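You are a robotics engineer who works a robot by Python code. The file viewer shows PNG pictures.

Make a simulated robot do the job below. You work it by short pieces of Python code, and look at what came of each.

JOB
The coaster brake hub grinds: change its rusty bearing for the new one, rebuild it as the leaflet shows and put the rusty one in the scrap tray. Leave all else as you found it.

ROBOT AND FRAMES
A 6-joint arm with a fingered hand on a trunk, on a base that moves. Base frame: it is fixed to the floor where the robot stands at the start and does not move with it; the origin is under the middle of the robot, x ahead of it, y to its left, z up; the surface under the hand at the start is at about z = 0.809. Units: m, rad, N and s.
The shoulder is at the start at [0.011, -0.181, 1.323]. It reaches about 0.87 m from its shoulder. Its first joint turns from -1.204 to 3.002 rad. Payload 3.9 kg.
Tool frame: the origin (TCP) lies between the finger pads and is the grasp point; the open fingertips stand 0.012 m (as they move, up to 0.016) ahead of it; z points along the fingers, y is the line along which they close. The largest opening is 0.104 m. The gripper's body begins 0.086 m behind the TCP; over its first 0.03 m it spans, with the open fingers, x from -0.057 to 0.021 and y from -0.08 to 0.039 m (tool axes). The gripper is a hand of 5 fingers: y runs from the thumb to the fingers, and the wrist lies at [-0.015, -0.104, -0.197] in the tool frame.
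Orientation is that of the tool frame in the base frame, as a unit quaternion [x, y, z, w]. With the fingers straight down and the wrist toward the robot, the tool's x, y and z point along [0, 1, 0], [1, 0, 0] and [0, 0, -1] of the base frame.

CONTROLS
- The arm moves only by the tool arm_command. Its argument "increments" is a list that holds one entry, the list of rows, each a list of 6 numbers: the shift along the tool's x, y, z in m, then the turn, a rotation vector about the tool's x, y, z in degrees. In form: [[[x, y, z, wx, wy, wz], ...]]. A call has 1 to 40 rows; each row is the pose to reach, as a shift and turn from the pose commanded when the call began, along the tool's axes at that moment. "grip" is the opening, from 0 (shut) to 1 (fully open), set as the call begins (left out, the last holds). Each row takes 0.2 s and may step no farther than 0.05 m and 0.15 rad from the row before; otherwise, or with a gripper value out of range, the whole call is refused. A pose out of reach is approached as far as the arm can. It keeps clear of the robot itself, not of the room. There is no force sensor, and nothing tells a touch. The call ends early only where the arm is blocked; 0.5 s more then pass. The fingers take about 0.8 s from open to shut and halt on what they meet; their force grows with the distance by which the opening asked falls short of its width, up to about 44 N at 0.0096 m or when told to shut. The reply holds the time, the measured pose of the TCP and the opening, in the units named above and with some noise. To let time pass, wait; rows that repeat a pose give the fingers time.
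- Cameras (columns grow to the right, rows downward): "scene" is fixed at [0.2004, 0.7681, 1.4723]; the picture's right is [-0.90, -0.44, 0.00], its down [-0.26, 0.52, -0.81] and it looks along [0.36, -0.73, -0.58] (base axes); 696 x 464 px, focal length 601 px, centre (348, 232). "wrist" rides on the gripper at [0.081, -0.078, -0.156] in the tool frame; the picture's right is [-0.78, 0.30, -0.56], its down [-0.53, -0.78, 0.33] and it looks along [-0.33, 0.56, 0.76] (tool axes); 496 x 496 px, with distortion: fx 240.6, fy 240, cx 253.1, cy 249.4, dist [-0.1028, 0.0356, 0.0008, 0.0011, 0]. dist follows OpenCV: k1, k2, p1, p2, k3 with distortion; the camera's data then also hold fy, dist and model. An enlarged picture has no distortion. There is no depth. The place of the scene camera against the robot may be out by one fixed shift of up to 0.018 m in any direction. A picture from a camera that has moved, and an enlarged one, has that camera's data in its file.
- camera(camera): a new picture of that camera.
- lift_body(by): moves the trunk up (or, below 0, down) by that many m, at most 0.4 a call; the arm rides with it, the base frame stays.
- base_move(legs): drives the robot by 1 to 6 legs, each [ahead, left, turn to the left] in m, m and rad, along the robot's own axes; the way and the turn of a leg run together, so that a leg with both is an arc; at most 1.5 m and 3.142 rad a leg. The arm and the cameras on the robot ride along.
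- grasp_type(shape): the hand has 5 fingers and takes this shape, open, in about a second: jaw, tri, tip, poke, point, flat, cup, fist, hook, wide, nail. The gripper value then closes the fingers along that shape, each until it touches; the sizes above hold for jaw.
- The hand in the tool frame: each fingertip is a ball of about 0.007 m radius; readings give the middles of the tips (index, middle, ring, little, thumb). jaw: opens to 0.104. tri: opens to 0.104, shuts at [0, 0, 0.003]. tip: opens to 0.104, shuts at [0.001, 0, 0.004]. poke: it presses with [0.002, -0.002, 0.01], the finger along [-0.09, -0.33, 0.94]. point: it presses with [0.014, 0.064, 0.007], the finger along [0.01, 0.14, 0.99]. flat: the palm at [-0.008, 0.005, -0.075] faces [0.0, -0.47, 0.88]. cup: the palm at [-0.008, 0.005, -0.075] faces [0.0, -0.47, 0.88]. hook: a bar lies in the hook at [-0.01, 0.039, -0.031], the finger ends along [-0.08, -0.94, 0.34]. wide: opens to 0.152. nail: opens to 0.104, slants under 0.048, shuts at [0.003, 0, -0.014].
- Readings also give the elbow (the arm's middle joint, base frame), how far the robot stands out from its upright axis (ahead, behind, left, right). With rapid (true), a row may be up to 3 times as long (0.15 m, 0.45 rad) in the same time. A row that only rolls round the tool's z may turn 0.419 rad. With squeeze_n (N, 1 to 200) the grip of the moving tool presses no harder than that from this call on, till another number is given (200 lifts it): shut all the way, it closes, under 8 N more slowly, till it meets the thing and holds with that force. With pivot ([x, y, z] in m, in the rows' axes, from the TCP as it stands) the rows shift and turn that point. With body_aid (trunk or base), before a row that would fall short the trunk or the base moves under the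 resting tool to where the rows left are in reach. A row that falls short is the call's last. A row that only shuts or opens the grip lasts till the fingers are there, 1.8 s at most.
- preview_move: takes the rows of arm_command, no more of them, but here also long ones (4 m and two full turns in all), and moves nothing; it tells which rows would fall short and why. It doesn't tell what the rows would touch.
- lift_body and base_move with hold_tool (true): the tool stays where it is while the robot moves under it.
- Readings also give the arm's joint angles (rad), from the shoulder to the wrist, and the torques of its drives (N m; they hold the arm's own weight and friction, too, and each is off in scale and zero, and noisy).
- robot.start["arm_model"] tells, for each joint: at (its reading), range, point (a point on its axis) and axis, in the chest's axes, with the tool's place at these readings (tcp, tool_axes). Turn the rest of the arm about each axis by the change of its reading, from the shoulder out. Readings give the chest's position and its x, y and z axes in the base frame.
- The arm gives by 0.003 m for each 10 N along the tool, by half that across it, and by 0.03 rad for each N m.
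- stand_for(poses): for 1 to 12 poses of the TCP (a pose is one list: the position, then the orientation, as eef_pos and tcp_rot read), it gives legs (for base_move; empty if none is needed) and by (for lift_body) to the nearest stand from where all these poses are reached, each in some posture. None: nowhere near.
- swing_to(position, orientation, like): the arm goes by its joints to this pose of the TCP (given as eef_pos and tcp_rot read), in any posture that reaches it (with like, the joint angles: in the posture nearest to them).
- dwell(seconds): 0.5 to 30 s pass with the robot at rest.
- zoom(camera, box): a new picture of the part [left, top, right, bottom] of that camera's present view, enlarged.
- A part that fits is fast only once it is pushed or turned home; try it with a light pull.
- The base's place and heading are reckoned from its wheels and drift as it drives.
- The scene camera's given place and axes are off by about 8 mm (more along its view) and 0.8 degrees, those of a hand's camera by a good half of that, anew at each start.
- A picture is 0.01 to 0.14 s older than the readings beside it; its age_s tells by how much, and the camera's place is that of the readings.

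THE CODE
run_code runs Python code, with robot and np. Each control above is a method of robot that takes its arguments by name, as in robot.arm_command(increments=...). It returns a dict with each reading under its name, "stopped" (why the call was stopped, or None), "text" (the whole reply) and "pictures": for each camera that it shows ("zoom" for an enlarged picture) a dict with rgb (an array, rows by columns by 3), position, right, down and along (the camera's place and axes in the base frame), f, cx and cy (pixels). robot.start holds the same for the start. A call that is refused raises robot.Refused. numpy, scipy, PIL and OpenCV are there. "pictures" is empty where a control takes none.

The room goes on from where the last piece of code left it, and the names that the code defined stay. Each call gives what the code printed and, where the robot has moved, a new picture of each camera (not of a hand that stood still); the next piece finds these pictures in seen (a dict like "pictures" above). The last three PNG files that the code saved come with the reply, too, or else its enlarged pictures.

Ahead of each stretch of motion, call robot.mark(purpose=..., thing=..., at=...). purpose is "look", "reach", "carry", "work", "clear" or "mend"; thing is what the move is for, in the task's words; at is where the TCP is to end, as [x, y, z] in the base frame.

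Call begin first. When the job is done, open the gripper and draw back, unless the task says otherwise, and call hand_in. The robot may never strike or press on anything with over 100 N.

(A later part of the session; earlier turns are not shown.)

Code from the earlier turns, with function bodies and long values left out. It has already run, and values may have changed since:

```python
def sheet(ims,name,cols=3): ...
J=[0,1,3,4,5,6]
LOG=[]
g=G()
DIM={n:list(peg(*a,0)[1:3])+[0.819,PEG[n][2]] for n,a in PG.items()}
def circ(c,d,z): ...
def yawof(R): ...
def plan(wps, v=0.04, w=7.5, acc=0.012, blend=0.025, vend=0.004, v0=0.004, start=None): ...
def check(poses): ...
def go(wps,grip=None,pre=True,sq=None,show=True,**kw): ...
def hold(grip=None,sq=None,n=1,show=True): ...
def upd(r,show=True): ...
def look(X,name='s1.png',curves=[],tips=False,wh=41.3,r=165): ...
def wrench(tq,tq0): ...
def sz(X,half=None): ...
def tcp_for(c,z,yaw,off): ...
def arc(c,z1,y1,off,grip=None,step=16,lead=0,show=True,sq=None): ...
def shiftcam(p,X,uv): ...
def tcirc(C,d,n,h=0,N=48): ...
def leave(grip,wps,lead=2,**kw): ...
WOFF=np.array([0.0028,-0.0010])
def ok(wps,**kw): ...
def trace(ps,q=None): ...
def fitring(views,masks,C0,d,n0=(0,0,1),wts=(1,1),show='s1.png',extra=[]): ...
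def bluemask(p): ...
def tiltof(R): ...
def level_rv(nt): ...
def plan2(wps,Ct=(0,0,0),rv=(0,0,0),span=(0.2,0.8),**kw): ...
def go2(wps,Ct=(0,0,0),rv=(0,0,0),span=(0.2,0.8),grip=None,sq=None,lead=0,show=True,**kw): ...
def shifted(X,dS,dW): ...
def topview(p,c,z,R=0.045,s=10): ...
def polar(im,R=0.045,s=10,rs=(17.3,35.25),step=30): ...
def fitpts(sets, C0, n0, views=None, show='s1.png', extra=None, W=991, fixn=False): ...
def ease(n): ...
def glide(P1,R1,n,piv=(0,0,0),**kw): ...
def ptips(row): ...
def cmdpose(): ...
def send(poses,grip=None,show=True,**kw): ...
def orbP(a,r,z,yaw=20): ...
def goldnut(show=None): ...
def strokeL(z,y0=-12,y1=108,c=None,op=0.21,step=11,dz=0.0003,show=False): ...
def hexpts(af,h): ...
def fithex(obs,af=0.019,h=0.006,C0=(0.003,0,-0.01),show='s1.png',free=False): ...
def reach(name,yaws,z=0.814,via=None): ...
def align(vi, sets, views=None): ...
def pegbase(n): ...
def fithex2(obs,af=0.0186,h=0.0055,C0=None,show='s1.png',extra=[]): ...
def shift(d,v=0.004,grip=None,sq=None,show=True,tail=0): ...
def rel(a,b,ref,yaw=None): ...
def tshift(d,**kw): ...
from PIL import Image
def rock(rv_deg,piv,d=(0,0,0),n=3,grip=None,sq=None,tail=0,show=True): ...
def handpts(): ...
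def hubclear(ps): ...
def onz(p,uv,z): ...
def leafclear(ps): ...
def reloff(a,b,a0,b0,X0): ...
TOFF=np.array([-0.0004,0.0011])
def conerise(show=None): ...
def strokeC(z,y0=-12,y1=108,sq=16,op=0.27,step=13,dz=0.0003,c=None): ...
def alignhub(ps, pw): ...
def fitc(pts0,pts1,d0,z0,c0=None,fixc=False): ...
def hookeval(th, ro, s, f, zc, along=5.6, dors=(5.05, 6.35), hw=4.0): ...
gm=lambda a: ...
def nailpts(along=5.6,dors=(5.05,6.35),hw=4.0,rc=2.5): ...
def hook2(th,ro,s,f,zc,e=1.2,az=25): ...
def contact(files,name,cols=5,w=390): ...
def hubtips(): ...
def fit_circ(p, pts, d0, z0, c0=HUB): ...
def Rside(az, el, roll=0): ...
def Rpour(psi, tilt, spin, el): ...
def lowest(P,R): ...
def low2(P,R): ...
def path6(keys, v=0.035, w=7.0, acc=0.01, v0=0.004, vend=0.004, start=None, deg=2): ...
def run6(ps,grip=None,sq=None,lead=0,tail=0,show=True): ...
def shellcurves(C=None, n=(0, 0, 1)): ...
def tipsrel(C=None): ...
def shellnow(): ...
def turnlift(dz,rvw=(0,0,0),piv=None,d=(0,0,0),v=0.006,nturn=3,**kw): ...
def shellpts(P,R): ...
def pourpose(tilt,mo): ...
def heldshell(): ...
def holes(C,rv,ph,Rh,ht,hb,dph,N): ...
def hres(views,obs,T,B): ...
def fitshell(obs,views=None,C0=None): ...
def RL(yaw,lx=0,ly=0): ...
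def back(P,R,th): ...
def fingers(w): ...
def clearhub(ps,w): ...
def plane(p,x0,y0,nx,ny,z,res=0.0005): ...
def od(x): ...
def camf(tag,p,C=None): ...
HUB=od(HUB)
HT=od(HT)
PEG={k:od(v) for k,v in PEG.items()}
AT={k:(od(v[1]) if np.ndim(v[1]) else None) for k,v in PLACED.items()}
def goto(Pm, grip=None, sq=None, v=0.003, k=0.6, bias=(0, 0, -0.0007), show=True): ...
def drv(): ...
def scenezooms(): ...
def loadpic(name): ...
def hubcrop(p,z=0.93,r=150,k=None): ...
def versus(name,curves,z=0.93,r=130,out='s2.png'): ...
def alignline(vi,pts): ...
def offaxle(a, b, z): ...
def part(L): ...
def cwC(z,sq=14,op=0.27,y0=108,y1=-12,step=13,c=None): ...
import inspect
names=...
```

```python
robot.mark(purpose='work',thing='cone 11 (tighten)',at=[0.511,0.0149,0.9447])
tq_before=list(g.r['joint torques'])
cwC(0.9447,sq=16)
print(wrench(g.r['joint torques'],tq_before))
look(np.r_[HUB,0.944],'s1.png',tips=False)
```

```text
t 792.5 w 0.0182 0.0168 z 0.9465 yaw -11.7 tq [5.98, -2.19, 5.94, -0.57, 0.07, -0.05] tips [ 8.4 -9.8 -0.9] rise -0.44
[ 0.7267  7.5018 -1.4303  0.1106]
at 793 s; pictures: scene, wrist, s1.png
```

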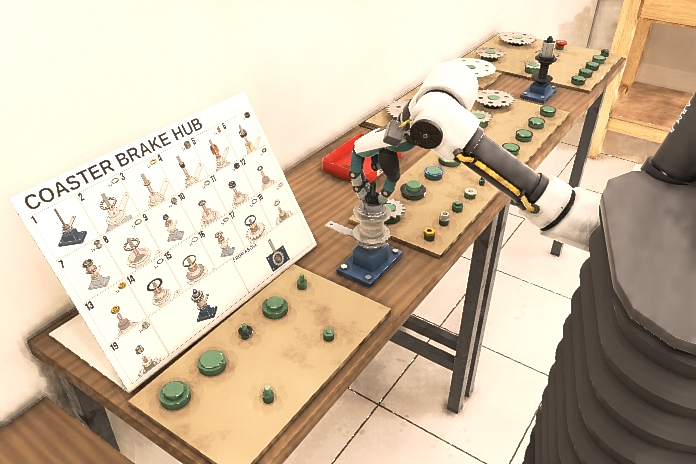

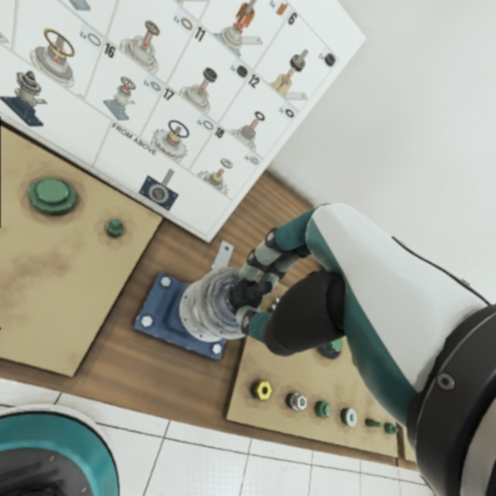

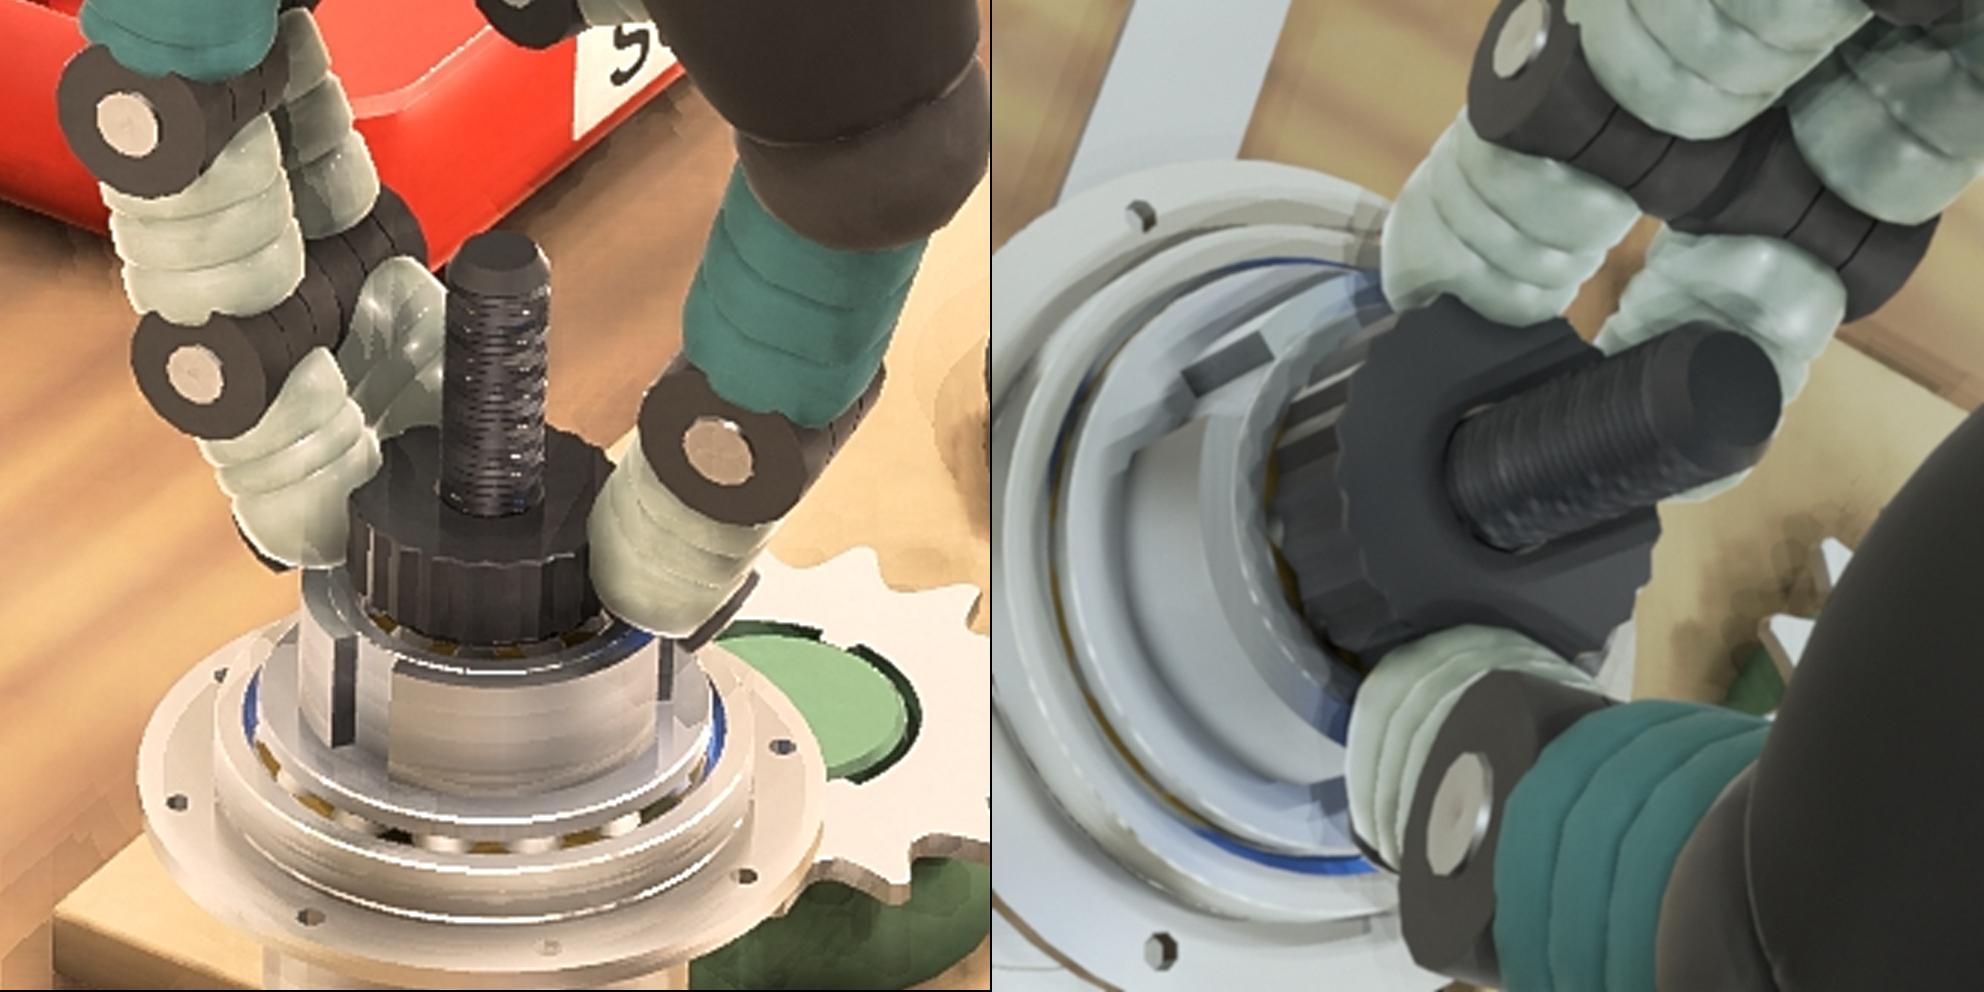

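```python
for L in LOG[-24:]:
    P,R=L['cam']
    print(L['time_s'],'yaw %.1f'%yawof(R),'cmd %.1f'%yawof(L['cmd'][1]),'w',L['gripper_width'],[L['joint torques'][i] for i in J],(np.array(L['fingertips'])[[0,1,4],0]*1e3).round(1), ((P-L['cmd'][0])*1e3).round(1))
print([conerise() for i in range(4)])
Image.open('/workdir/runs/start0/rect.png').save('s2.png')
```

```text
735.7 yaw 108.0 cmd 108.0 w 0.0289 [9.48, 8.17, 6.47, 0.26, 0.24, -0.01] [ 8.9 -8.7 -0.4] [-3.9 -1.1 -2.2]
737.3 yaw 107.7 cmd 108.0 w 0.0188 [9.56, 9.92, 6.05, -0.41, 0.33, -0.12] [ 9.  -9.   0.1] [-3.1  0.  -0.9]
740.1 yaw -12.2 cmd -12.0 w 0.0175 [6.34, 3.26, 7.2, -2.38, 0.34, -0.24] [10.6 -9.   1.5] [-0.7  1.5 -1.2]
743.4 yaw 107.9 cmd 108.0 w 0.0293 [10.7, 6.5, 6.41, 0.25, 0.2, -0.12] [ 8.8 -8.5  0.8] [-4.2  0.9 -0.4]
744.3 yaw 107.8 cmd 108.0 w 0.0207 [9.82, 8.16, 6.11, 0.33, 0.35, -0.15] [ 8.9 -9.5  0.5] [-4.1  1.1 -0.1]
747.4 yaw -12.1 cmd -12.0 w 0.0191 [6.2, 4.0, 7.86, -3.03, 0.03, -0.37] [ 9.3 -8.2  1.4] [0.6 1.  0.1]
750.5 yaw 107.9 cmd 108.0 w 0.0277 [10.03, 7.28, 6.13, 0.13, 0.21, -0.09] [ 9.5 -9.   0.5] [-2.7 -0.1 -1.1]
751.9 yaw 107.8 cmd 108.0 w 0.021 [9.92, 8.3, 5.98, -0.16, 0.23, -0.1] [ 8.7 -9.1  0.5] [-2.9  0.1 -0.9]
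754.8 yaw -12.3 cmd -12.0 w 0.0184 [6.56, 3.27, 7.38, -2.01, -0.09, -0.25] [ 8.4 -7.3  1.4] [-0.6  0.6  0.5]
758.0 yaw 108.1 cmd 108.0 w 0.0273 [9.43, 7.8, 6.34, 0.17, 0.12, -0.08] [ 8.7 -8.8  0.6] [-3.3 -0.2 -1. ]
759.3 yaw 107.8 cmd 108.0 w 0.0201 [10.01, 9.45, 6.51, -0.2, 0.34, -0.13] [ 8.9 -8.5 -1. ] [-3.6  0.1 -1.1]
762.4 yaw -12.1 cmd -12.0 w 0.0188 [7.05, 5.38, 7.5, -2.87, 0.69, -0.35] [ 8.8 -8.4  0.8] [-1.   2.2 -0.3]
765.4 yaw 107.9 cmd 108.0 w 0.0252 [10.01, 7.53, 5.83, 0.01, -0.05, -0.1] [10.  -9.2  0.5] [-4.2 -0.1 -0.6]
766.8 yaw 107.9 cmd 108.0 w 0.0189 [10.71, 7.62, 6.67, -0.08, 0.76, -0.21] [ 9.4 -9.5  1. ] [-3.6 -0.2 -1.2]
769.8 yaw -11.6 cmd -12.0 w 0.0187 [6.0, 5.07, 8.78, -3.13, 0.29, -0.41] [ 8.1 -9.5  1. ] [ 1.   4.1 -0.7]
773.0 yaw 107.9 cmd 108.0 w 0.0267 [9.72, 7.6, 6.19, -0.02, -0.08, -0.03] [ 9.1 -9.   0.7] [-4.   1.2  0.4]
775.1 yaw 107.7 cmd 108.0 w 0.0184 [10.44, 6.95, 6.41, 0.34, 0.5, -0.05] [10.  -9.2  0.6] [-4.3  0.8  0.1]
778.1 yaw -11.9 cmd -12.0 w 0.017 [6.04, 4.54, 7.55, -2.94, 0.07, -0.39] [10.  -8.3  2. ] [-0.2  4.   1.2]
781.3 yaw 108.1 cmd 108.0 w 0.0279 [10.01, 6.95, 5.82, 0.15, 0.16, -0.02] [ 8.7 -9.7  1.9] [-3.5  0.2  1.1]
782.4 yaw 107.8 cmd 108.0 w 0.02 [10.13, 8.41, 6.52, 0.01, 0.18, -0.1] [ 9.5 -8.2 -0.3] [-3.6  0.7  0.7]
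785.2 yaw -11.7 cmd -12.0 w 0.0186 [5.99, 2.74, 6.8, -2.3, -0.18, -0.2] [ 9.5 -8.5 -0.4] [0.7 2.5 1.6]
788.4 yaw 108.1 cmd 108.0 w 0.0263 [9.5, 7.02, 6.54, 0.12, 0.25, -0.03] [ 9. -8. -1.] [-3.3 -0.2 -0.2]
789.5 yaw 107.9 cmd 108.0 w 0.0182 [9.96, 9.58, 5.84, -0.4, 0.31, -0.09] [ 9.4 -9.9 -0.2] [-3.7  0.5 -0.2]
792.5 yaw -11.7 cmd -12.0 w 0.0168 [5.98, -2.19, 5.94, -0.57, 0.07, -0.05] [ 8.4 -9.8 -0.9] [ 0.3 -2.5  1.8]
[-0.44, -0.44, -0.44, -0.44]
at 793 s; pictures: none, as the robot has not moved
```

View /workdir/runs/start0/rect.png

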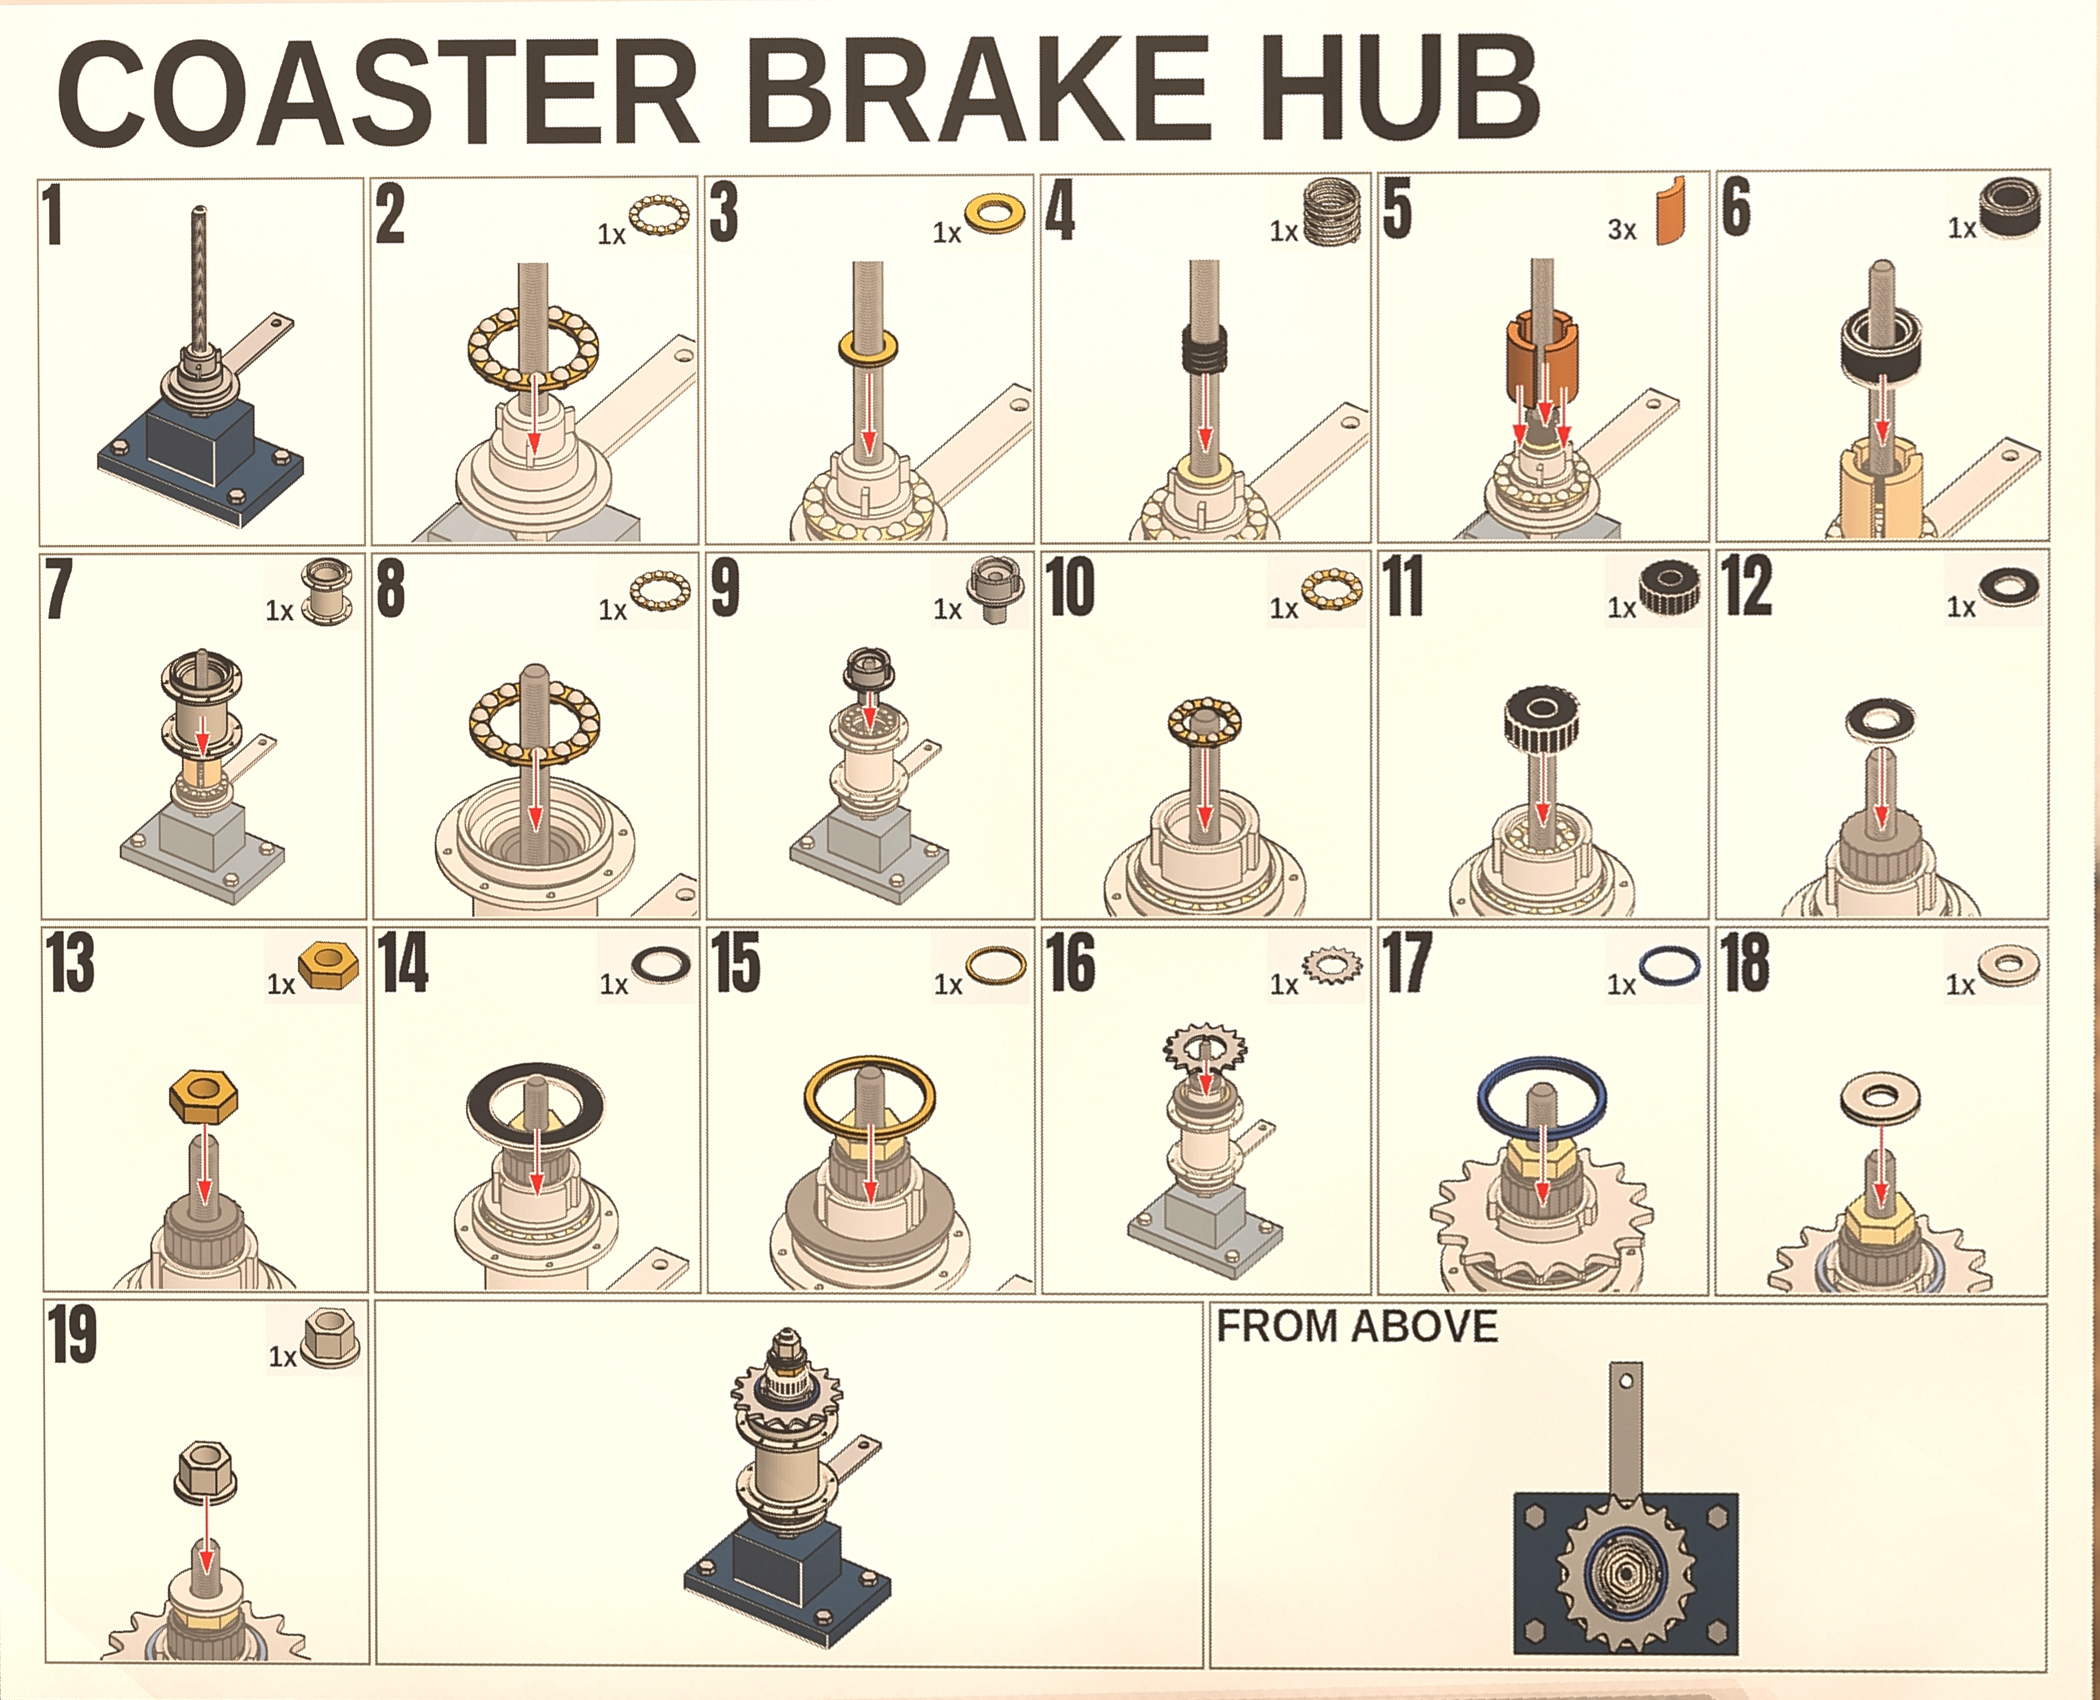

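```python
robot.mark(purpose='work',thing='cone 11 (snug up)',at=[0.511,0.0149,0.9447])
arc(HT,0.9451,50,TOFF,grip=0.27,lead=2,step=20,show=False)
hold(0,20);tq0=list(g.r['joint torques'])
a0=hubcrop(sz(np.r_[HUB,0.94]),0.94,100);r0=conerise()
arc(HT,0.9447,5,TOFF,step=9)
print(wrench(g.r['joint torques'],tq0),r0,conerise())
a1=hubcrop(sz(np.r_[HUB,0.94]),0.94,100)
sheet([a0,a1],'s1.png')
```

```text
t 796.6  pos [0.5105 0.0138 0.9451] yaw 50.0 err [-0.5  0.1 -0. ] [ 0.38 -0.11 -0.04] w 0.0204 tq [5.89, 9.46, 6.54, -0.42, 0.28, -0.06] tips [[8.4, 17.0, 4.0], [-9.8, 21.2, 4.0], [-0.6, -15.4, 3.1]]
t 798.5  pos [0.5108 0.012  0.9448] yaw 5.2 err [-0.1 -2.6  0.1] [-0.   -0.21  0.22] w 0.0182 tq [5.43, -0.13, 5.76, -0.07, -0.46, 0.04] tips [[10.2, 16.7, 4.5], [-8.9, 17.8, 2.8], [-4.5, -14.2, 1.6]]
[-4.5527  2.2461  0.2751 -0.0983] -2.07 -0.46
at 799 s; pictures: scene, wrist, s1.png
```

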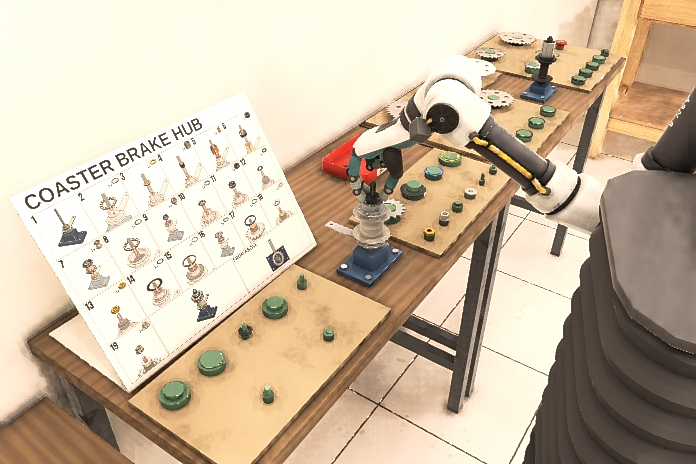

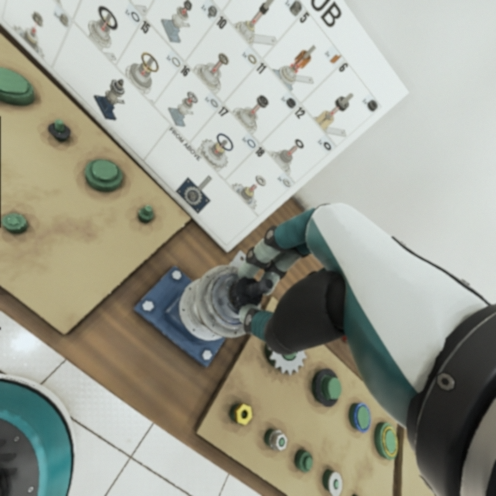

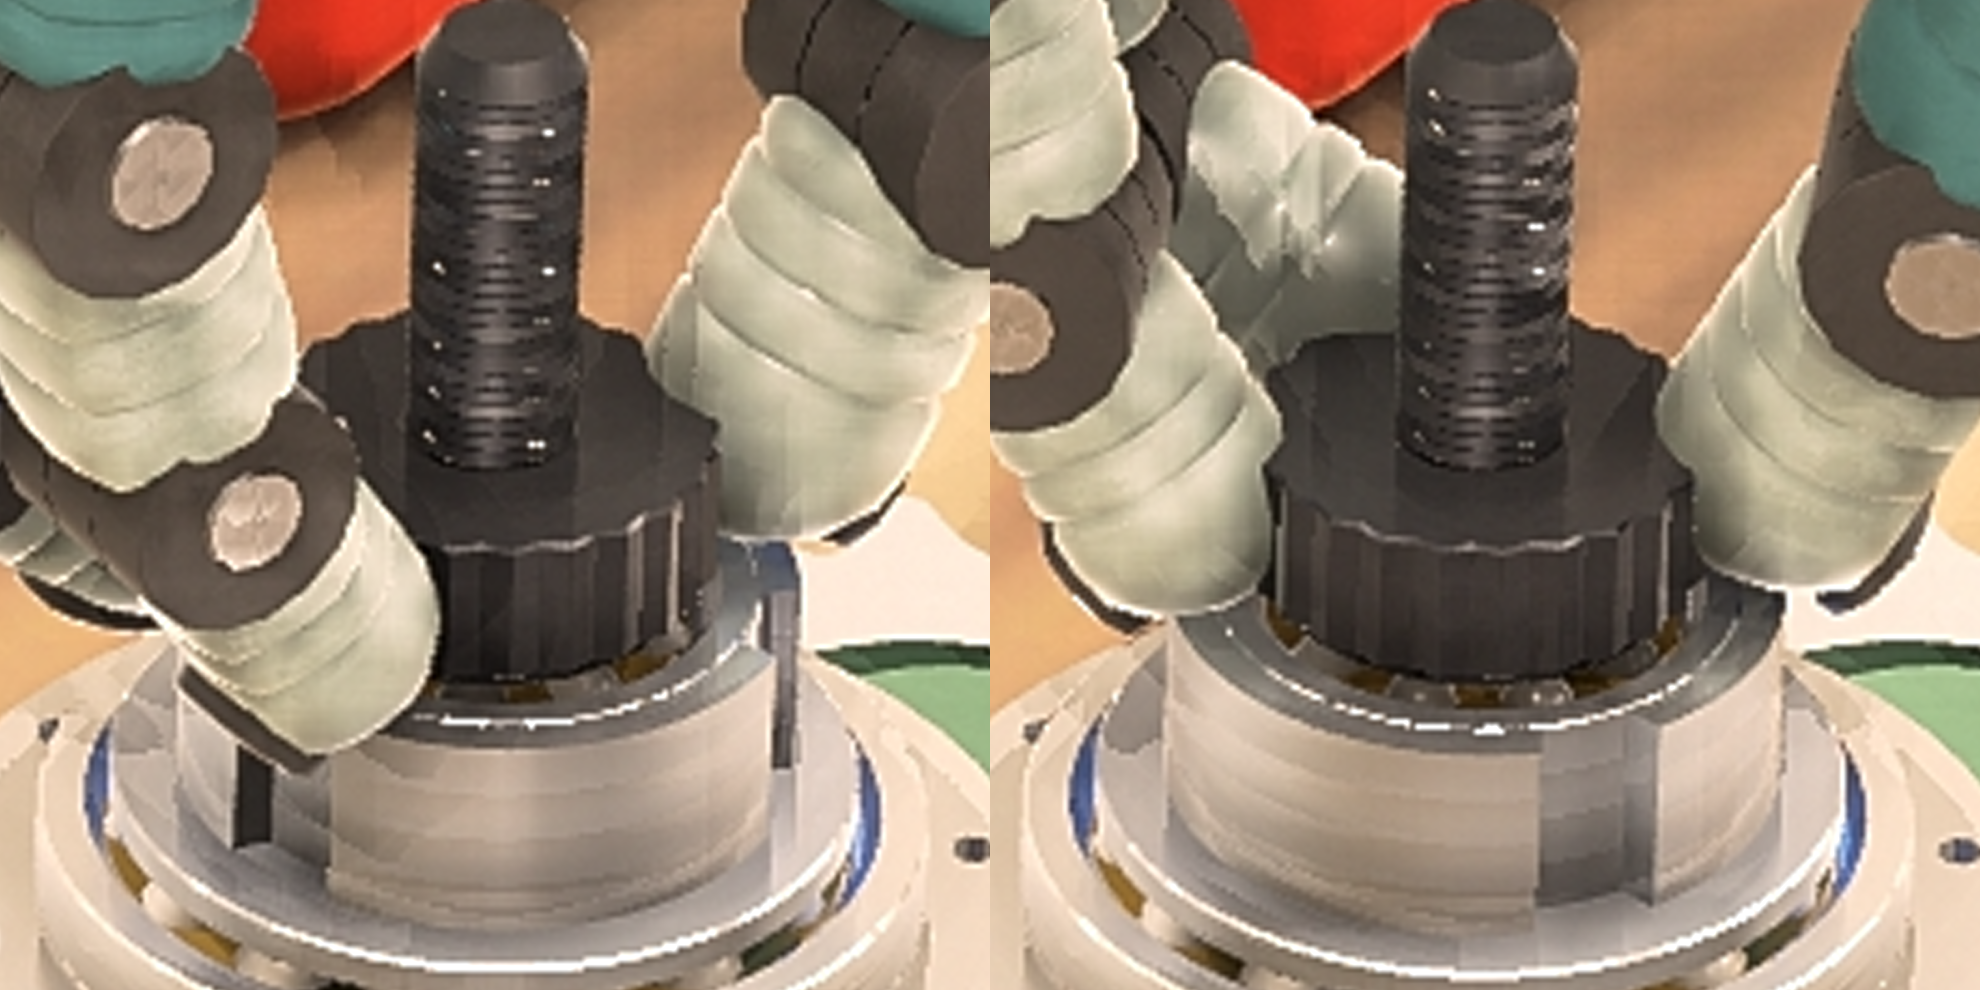

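```python
robot.mark(purpose='reach',thing='black washer 12',at=[0.6068,0.2684,0.8153])
L3=PEG['L3']
ps=plan([(0.5112,0.0147,0.985,14),(0.55,0.10,0.99,48),(L3[0],L3[1]-0.003,0.90,68),(0.6068,0.2684,0.872,68)],v=0.04,w=7.5,blend=0.04)
print(len(ps),check(ps))
send([(g.P,g.R)]*2+ps,0.33)
upd(robot.grasp_type(shape='nail'))
look(np.r_[L3[:2],0.822],'s1.png',curves=[circ(L3,0.0224,0.8213),circ(L3,0.0078,0.8342)])
```

```text
14 None
t 802.9  pos [0.6066 0.2681 0.8705] yaw 68.0 err [-0.2 -0.3 -1.5] [-0.05  0.14 -0.02] w 0.0345 tq [13.0, -3.84, 7.5, -0.03, 0.59, -0.09] tips [[9.4, 24.5, 4.0], [-9.3, 23.6, 4.2], [-0.1, -25.8, 2.4]]
t 803.8  pos [0.6065 0.2681 0.8706] yaw 68.0 err [-0.3 -0.3 -1.4] [-0.04  0.09 -0.05] w 0.099 tq [12.88, -4.89, 6.91, -0.12, 0.51, -0.03] tips [[1.1, 58.2, 2.0], [-9.7, -3.6, -43.4], [-0.1, -58.4, 1.6]]
at 804 s; pictures: scene, wrist, s1.png
```

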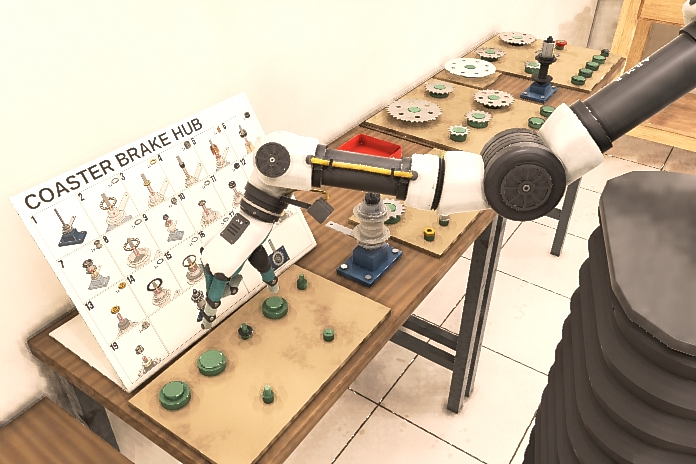

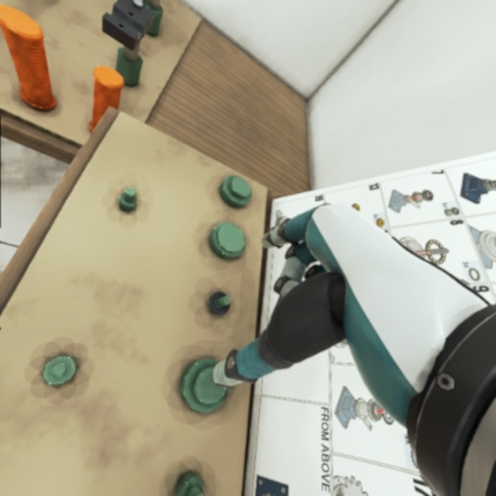

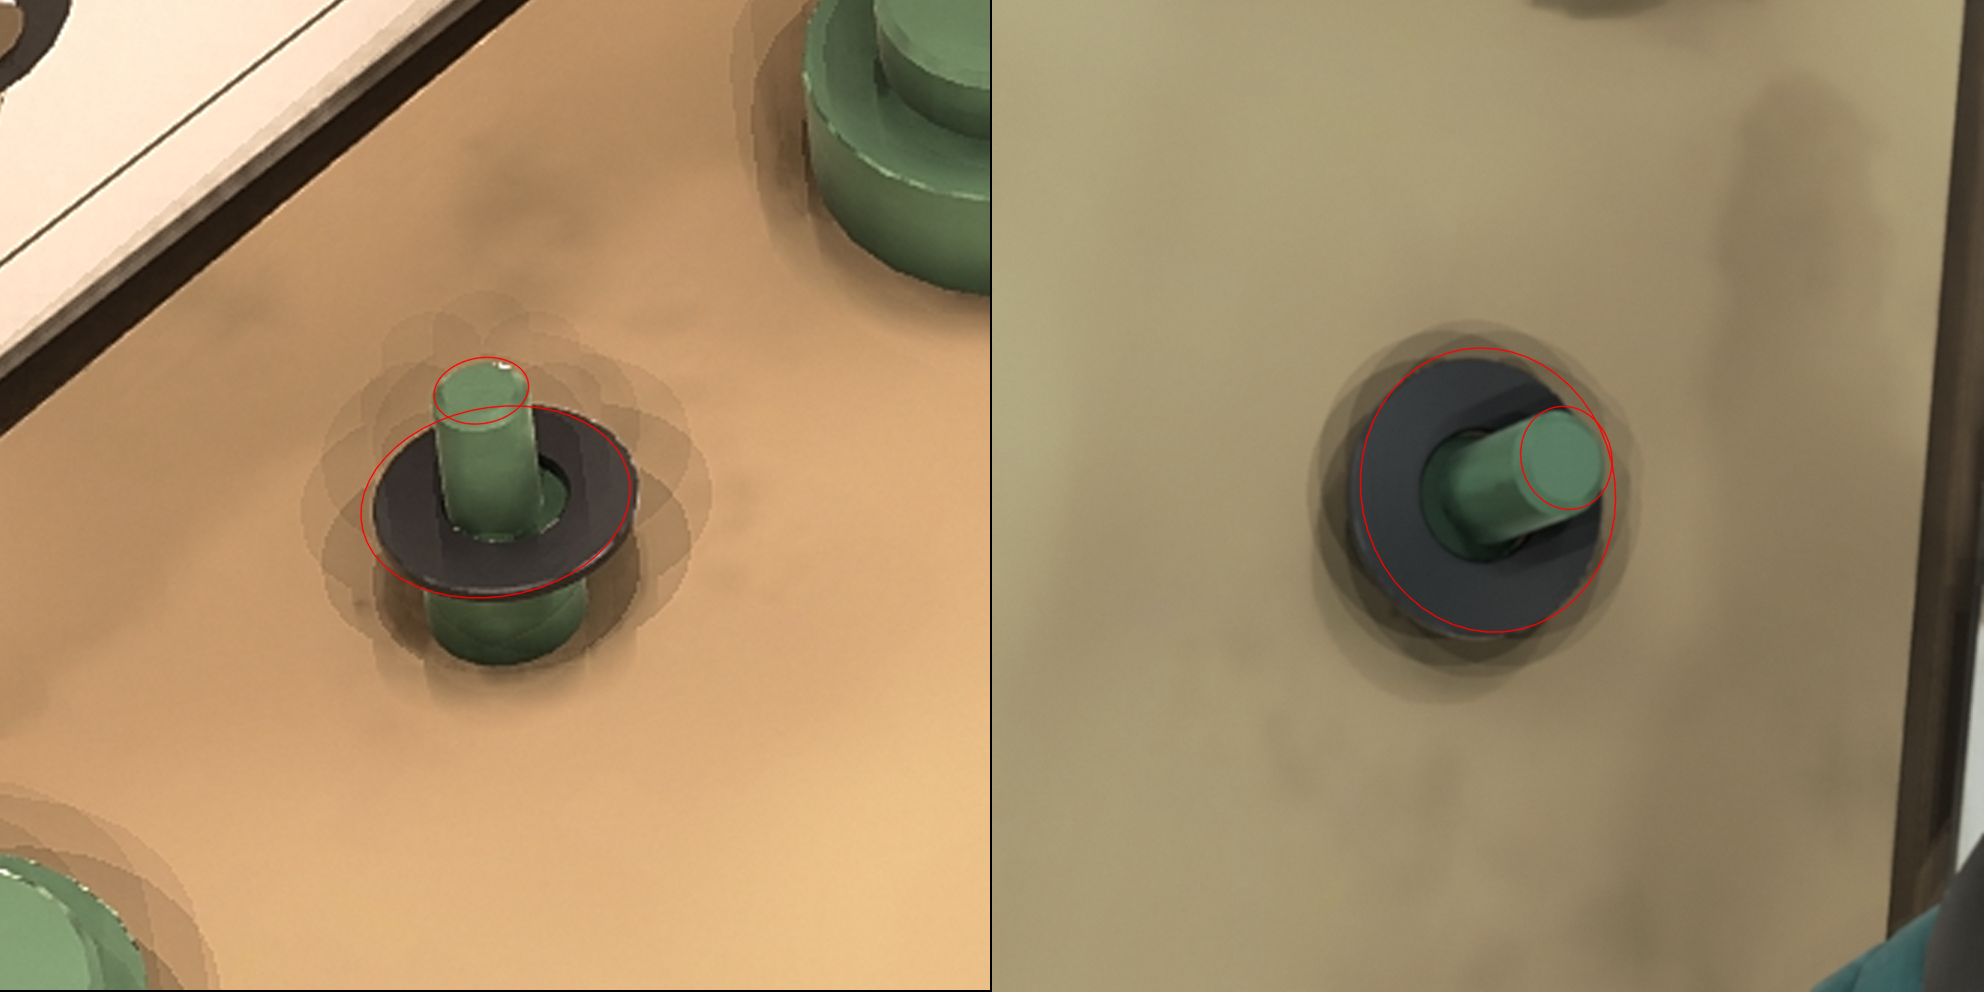

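```python
cW=np.array([0.6026,0.2703])
P1=tcp_for(cW,0.8150,68,WOFF)
go([(P1[0],P1[1],0.84,68),(P1[0],P1[1],P1[2],68,0.008)],grip=0.22,v=0.012,acc=0.004,vend=0.002)
look(np.r_[cW,0.822],'s1.png',curves=[circ(cW,0.0224,0.8213)],wh=30,r=120)
```

```text
t 806.0  pos [0.6031 0.271  0.8142] yaw 68.0 err [-2.5  0.8 -0.8] [0.04 0.03 0.04] w 0.022 tq [13.55, -3.06, 7.14, 0.0, 0.54, -0.14] tips [[2.7, 16.1, -14.9], [-9.4, -3.8, -47.5], [2.1, -17.4, -16.0]]
at 806 s; pictures: scene, wrist, s1.png
```

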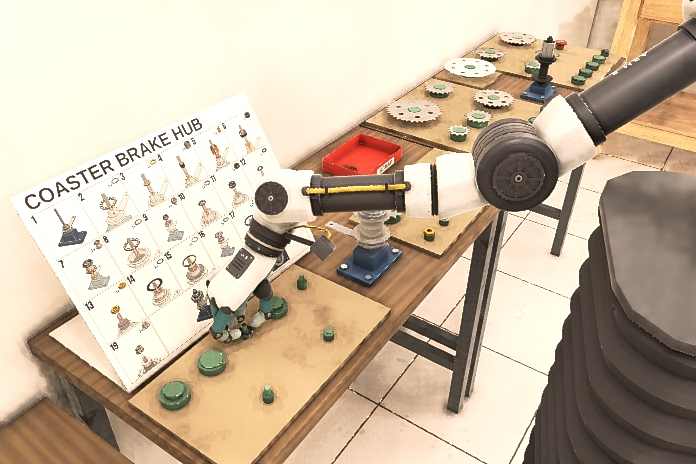

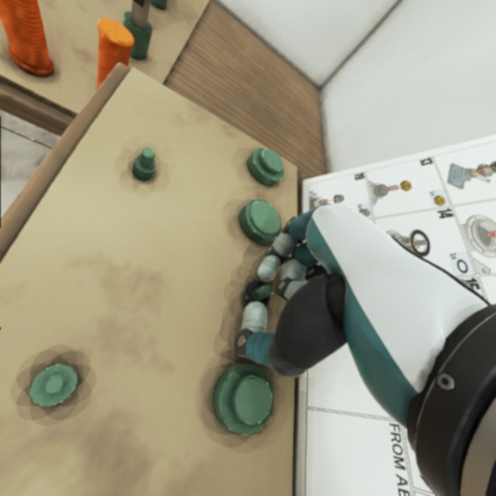

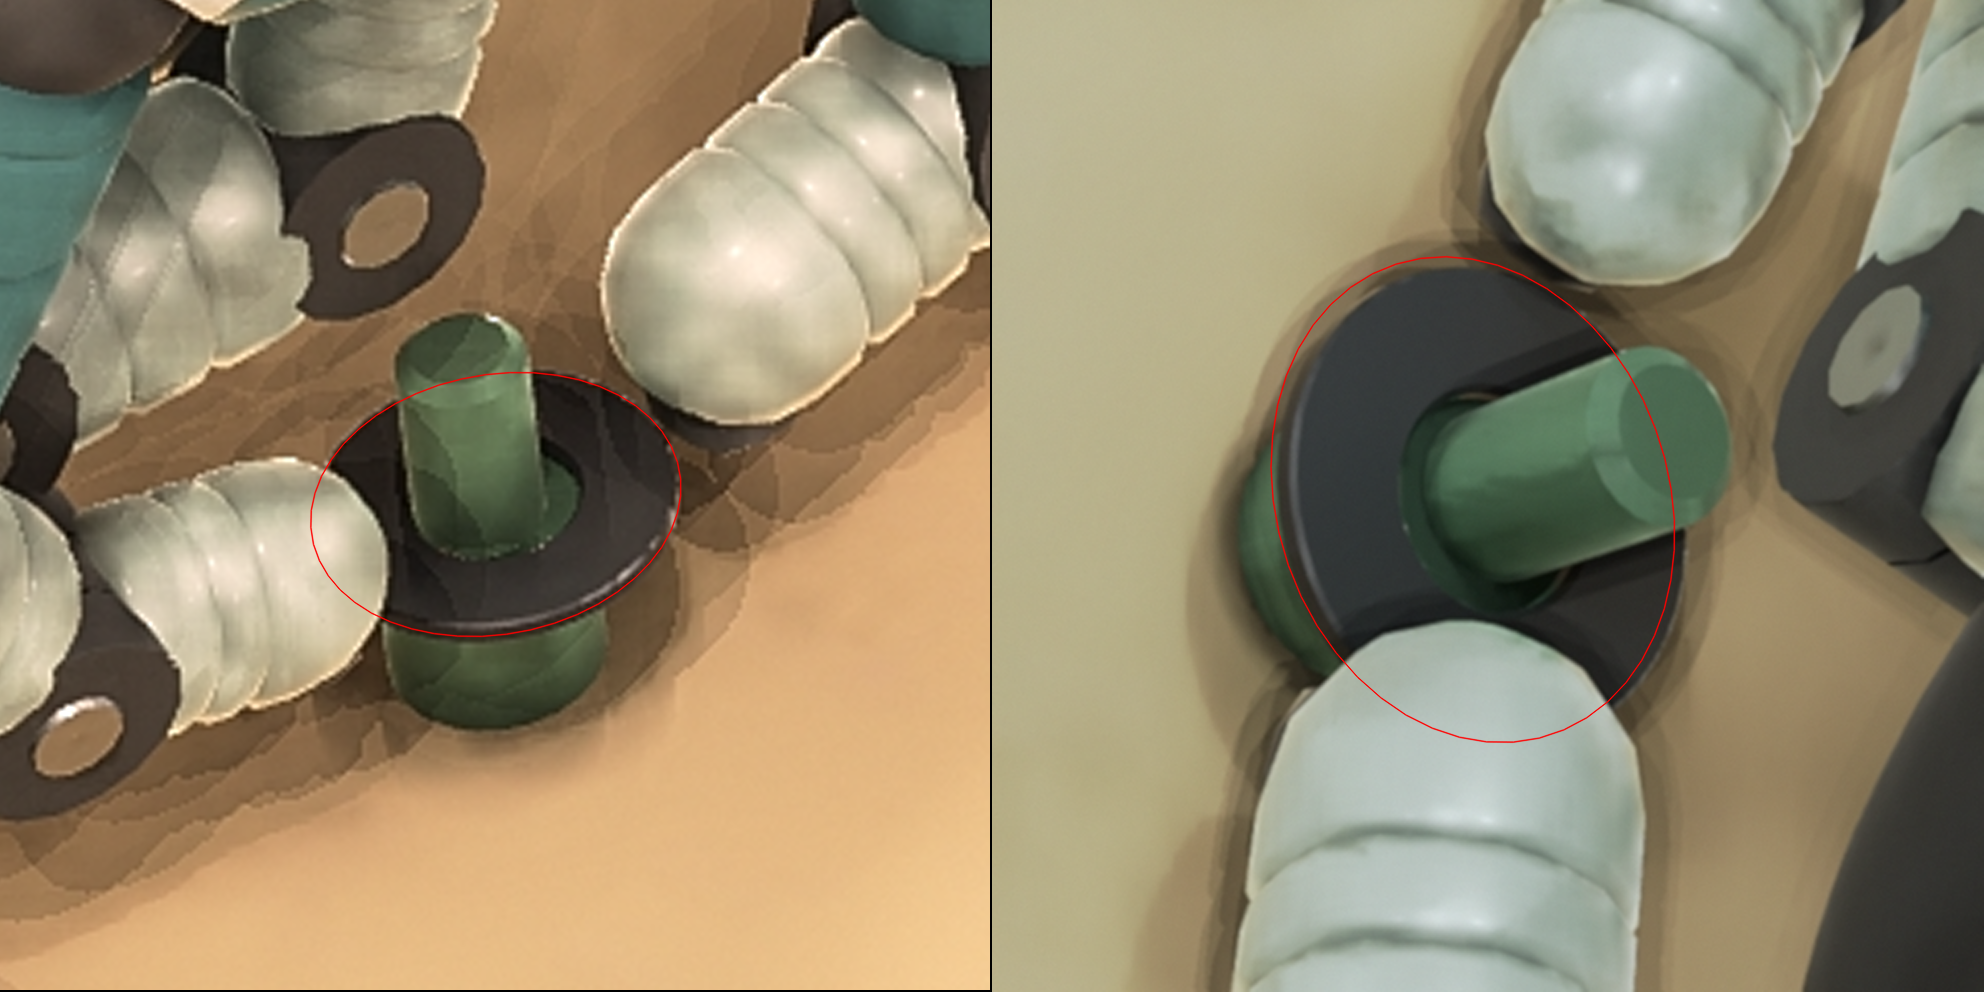

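```python
shift([0.0024,-0.0009,-0.0004],v=0.0015)
look(np.r_[cW,0.822],'s1.png',curves=[circ(cW,0.0224,0.8213)],wh=30,r=120,tips=True)
print((np.r_[cW,0.8205]-g.mP)@g.mR*1e3)
```

```text
t 807.6  pos [0.6051 0.2686 0.8143] yaw 67.9 err [-2.9 -0.7 -0.3] [-0.15  0.02 -0.07] w 0.0225 tq [12.99, -4.57, 6.82, -0.09, 0.42, -0.08] tips [[3.4, 19.0, -12.9], [-10.1, -3.6, -47.4], [2.6, -19.0, -14.0]]
[ 2.9742  0.6339 -6.1536]
at 808 s; pictures: scene, wrist, s1.png
```

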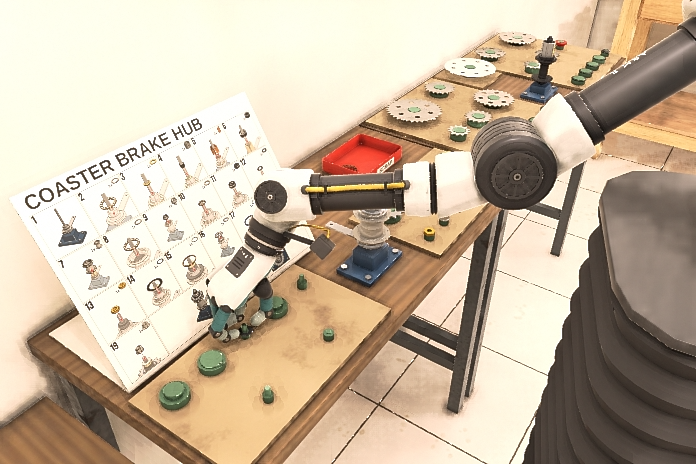

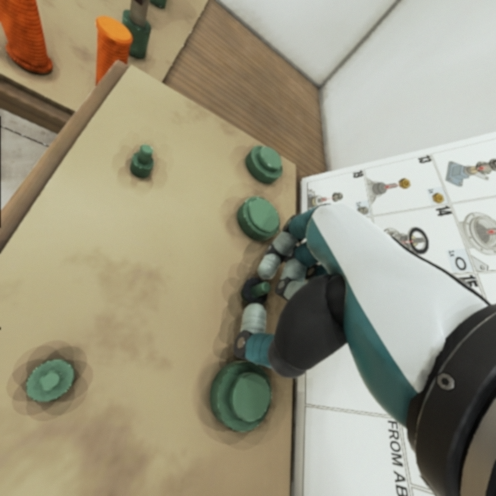

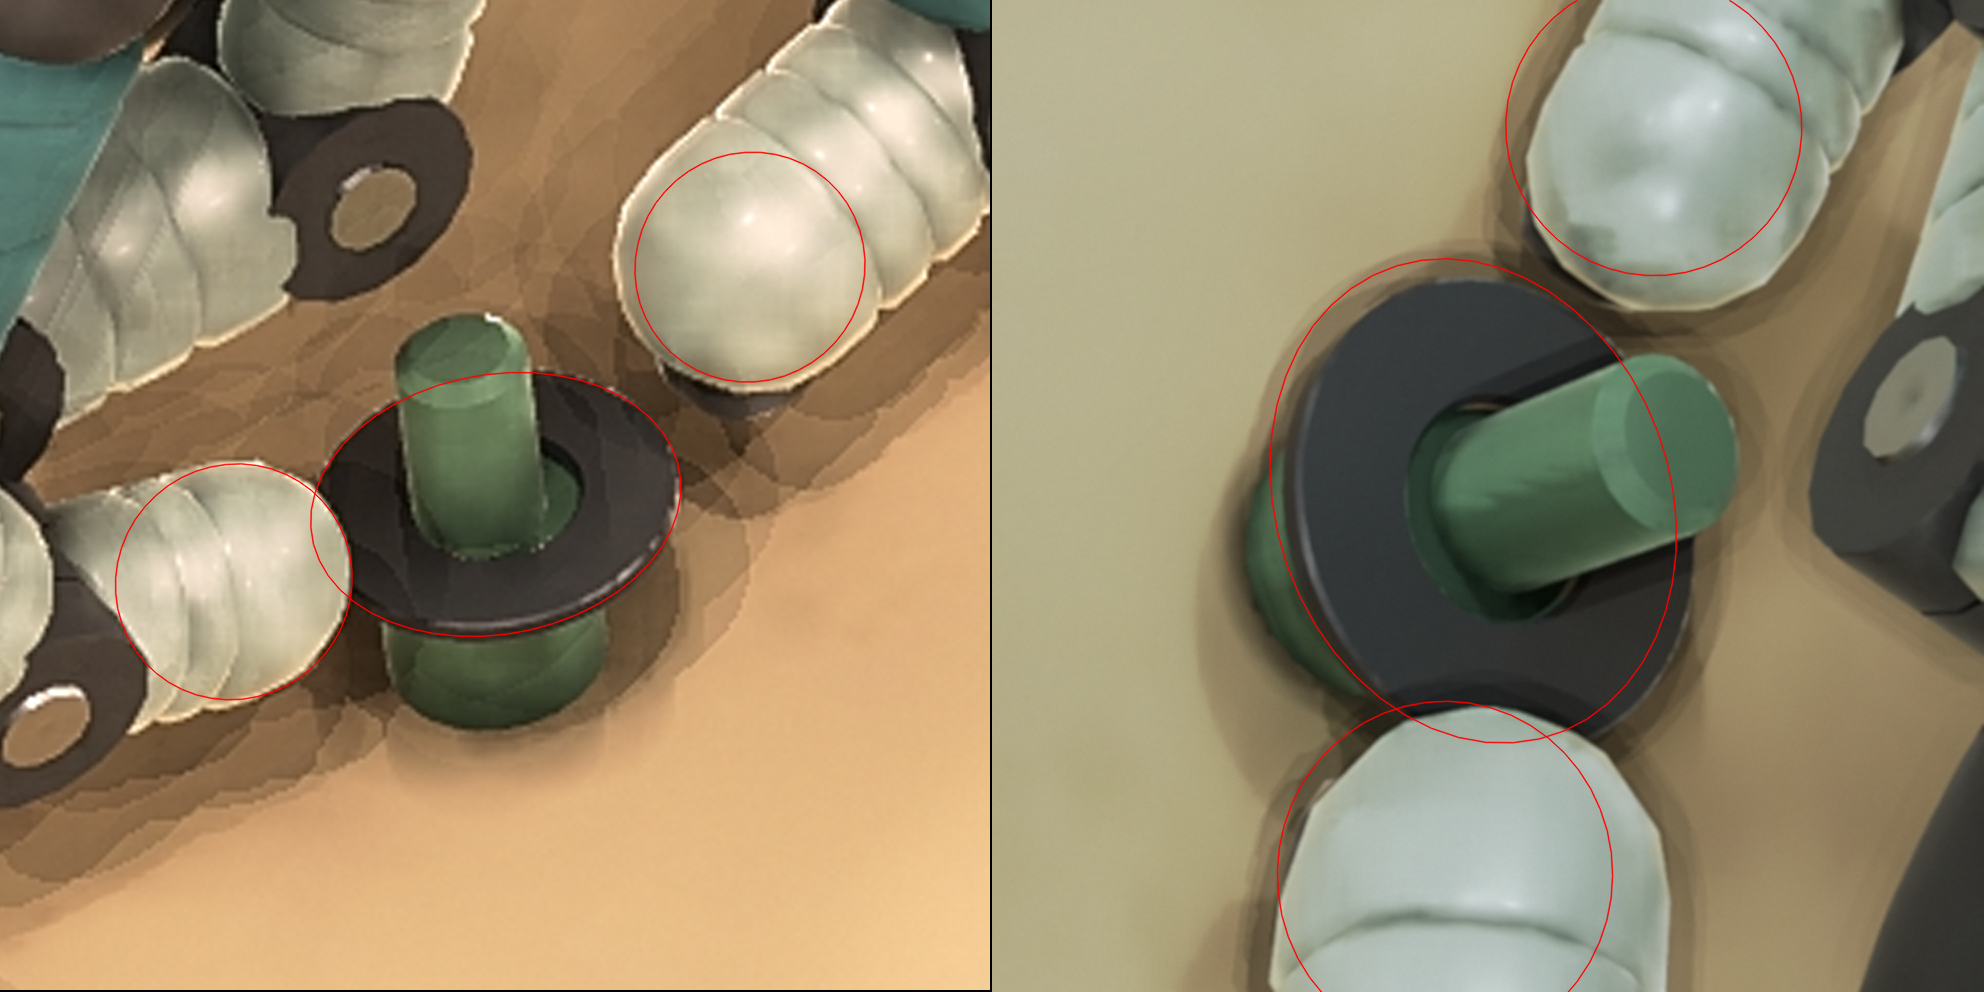

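```python
hold(0,5)
look(np.r_[cW,0.822],'s2.png',curves=[circ(cW,0.0224,0.8213)],wh=30,r=120)
if 0.013<g.r['gripper_width']<0.020:
    robot.mark(purpose='carry',thing='black washer 12',at=[0.512,0.012,0.939])
    shift([-0.0012,0,0.028],v=0.005)
    look(g.mP+g.mR@[0.003,0,-0.006],'s1.png',wh=30,r=120)
```

```text
t 808.7  pos [0.6047 0.269  0.8133] yaw 67.9 err [-3.2 -0.3 -1.3] [-0.06  0.08 -0.05] w 0.0161 tq [12.41, -3.37, 6.53, -0.32, 0.0, -0.03] tips [[3.5, 15.1, -12.6], [-9.2, -3.7, -52.1], [2.1, -15.0, -15.5]]
t 810.2  pos [0.6035 0.2699 0.8435] yaw 67.9 err [-3.3  0.6  0.9] [-0.16 -0.03 -0.13] w 0.0153 tq [12.79, -4.91, 7.6, -0.09, 0.4, -0.09] tips [[3.5, 15.1, -12.6], [-8.4, -3.8, -56.4], [2.1, -15.0, -15.5]]
at 810 s; pictures: scene, wrist, s2.png, s1.png
```

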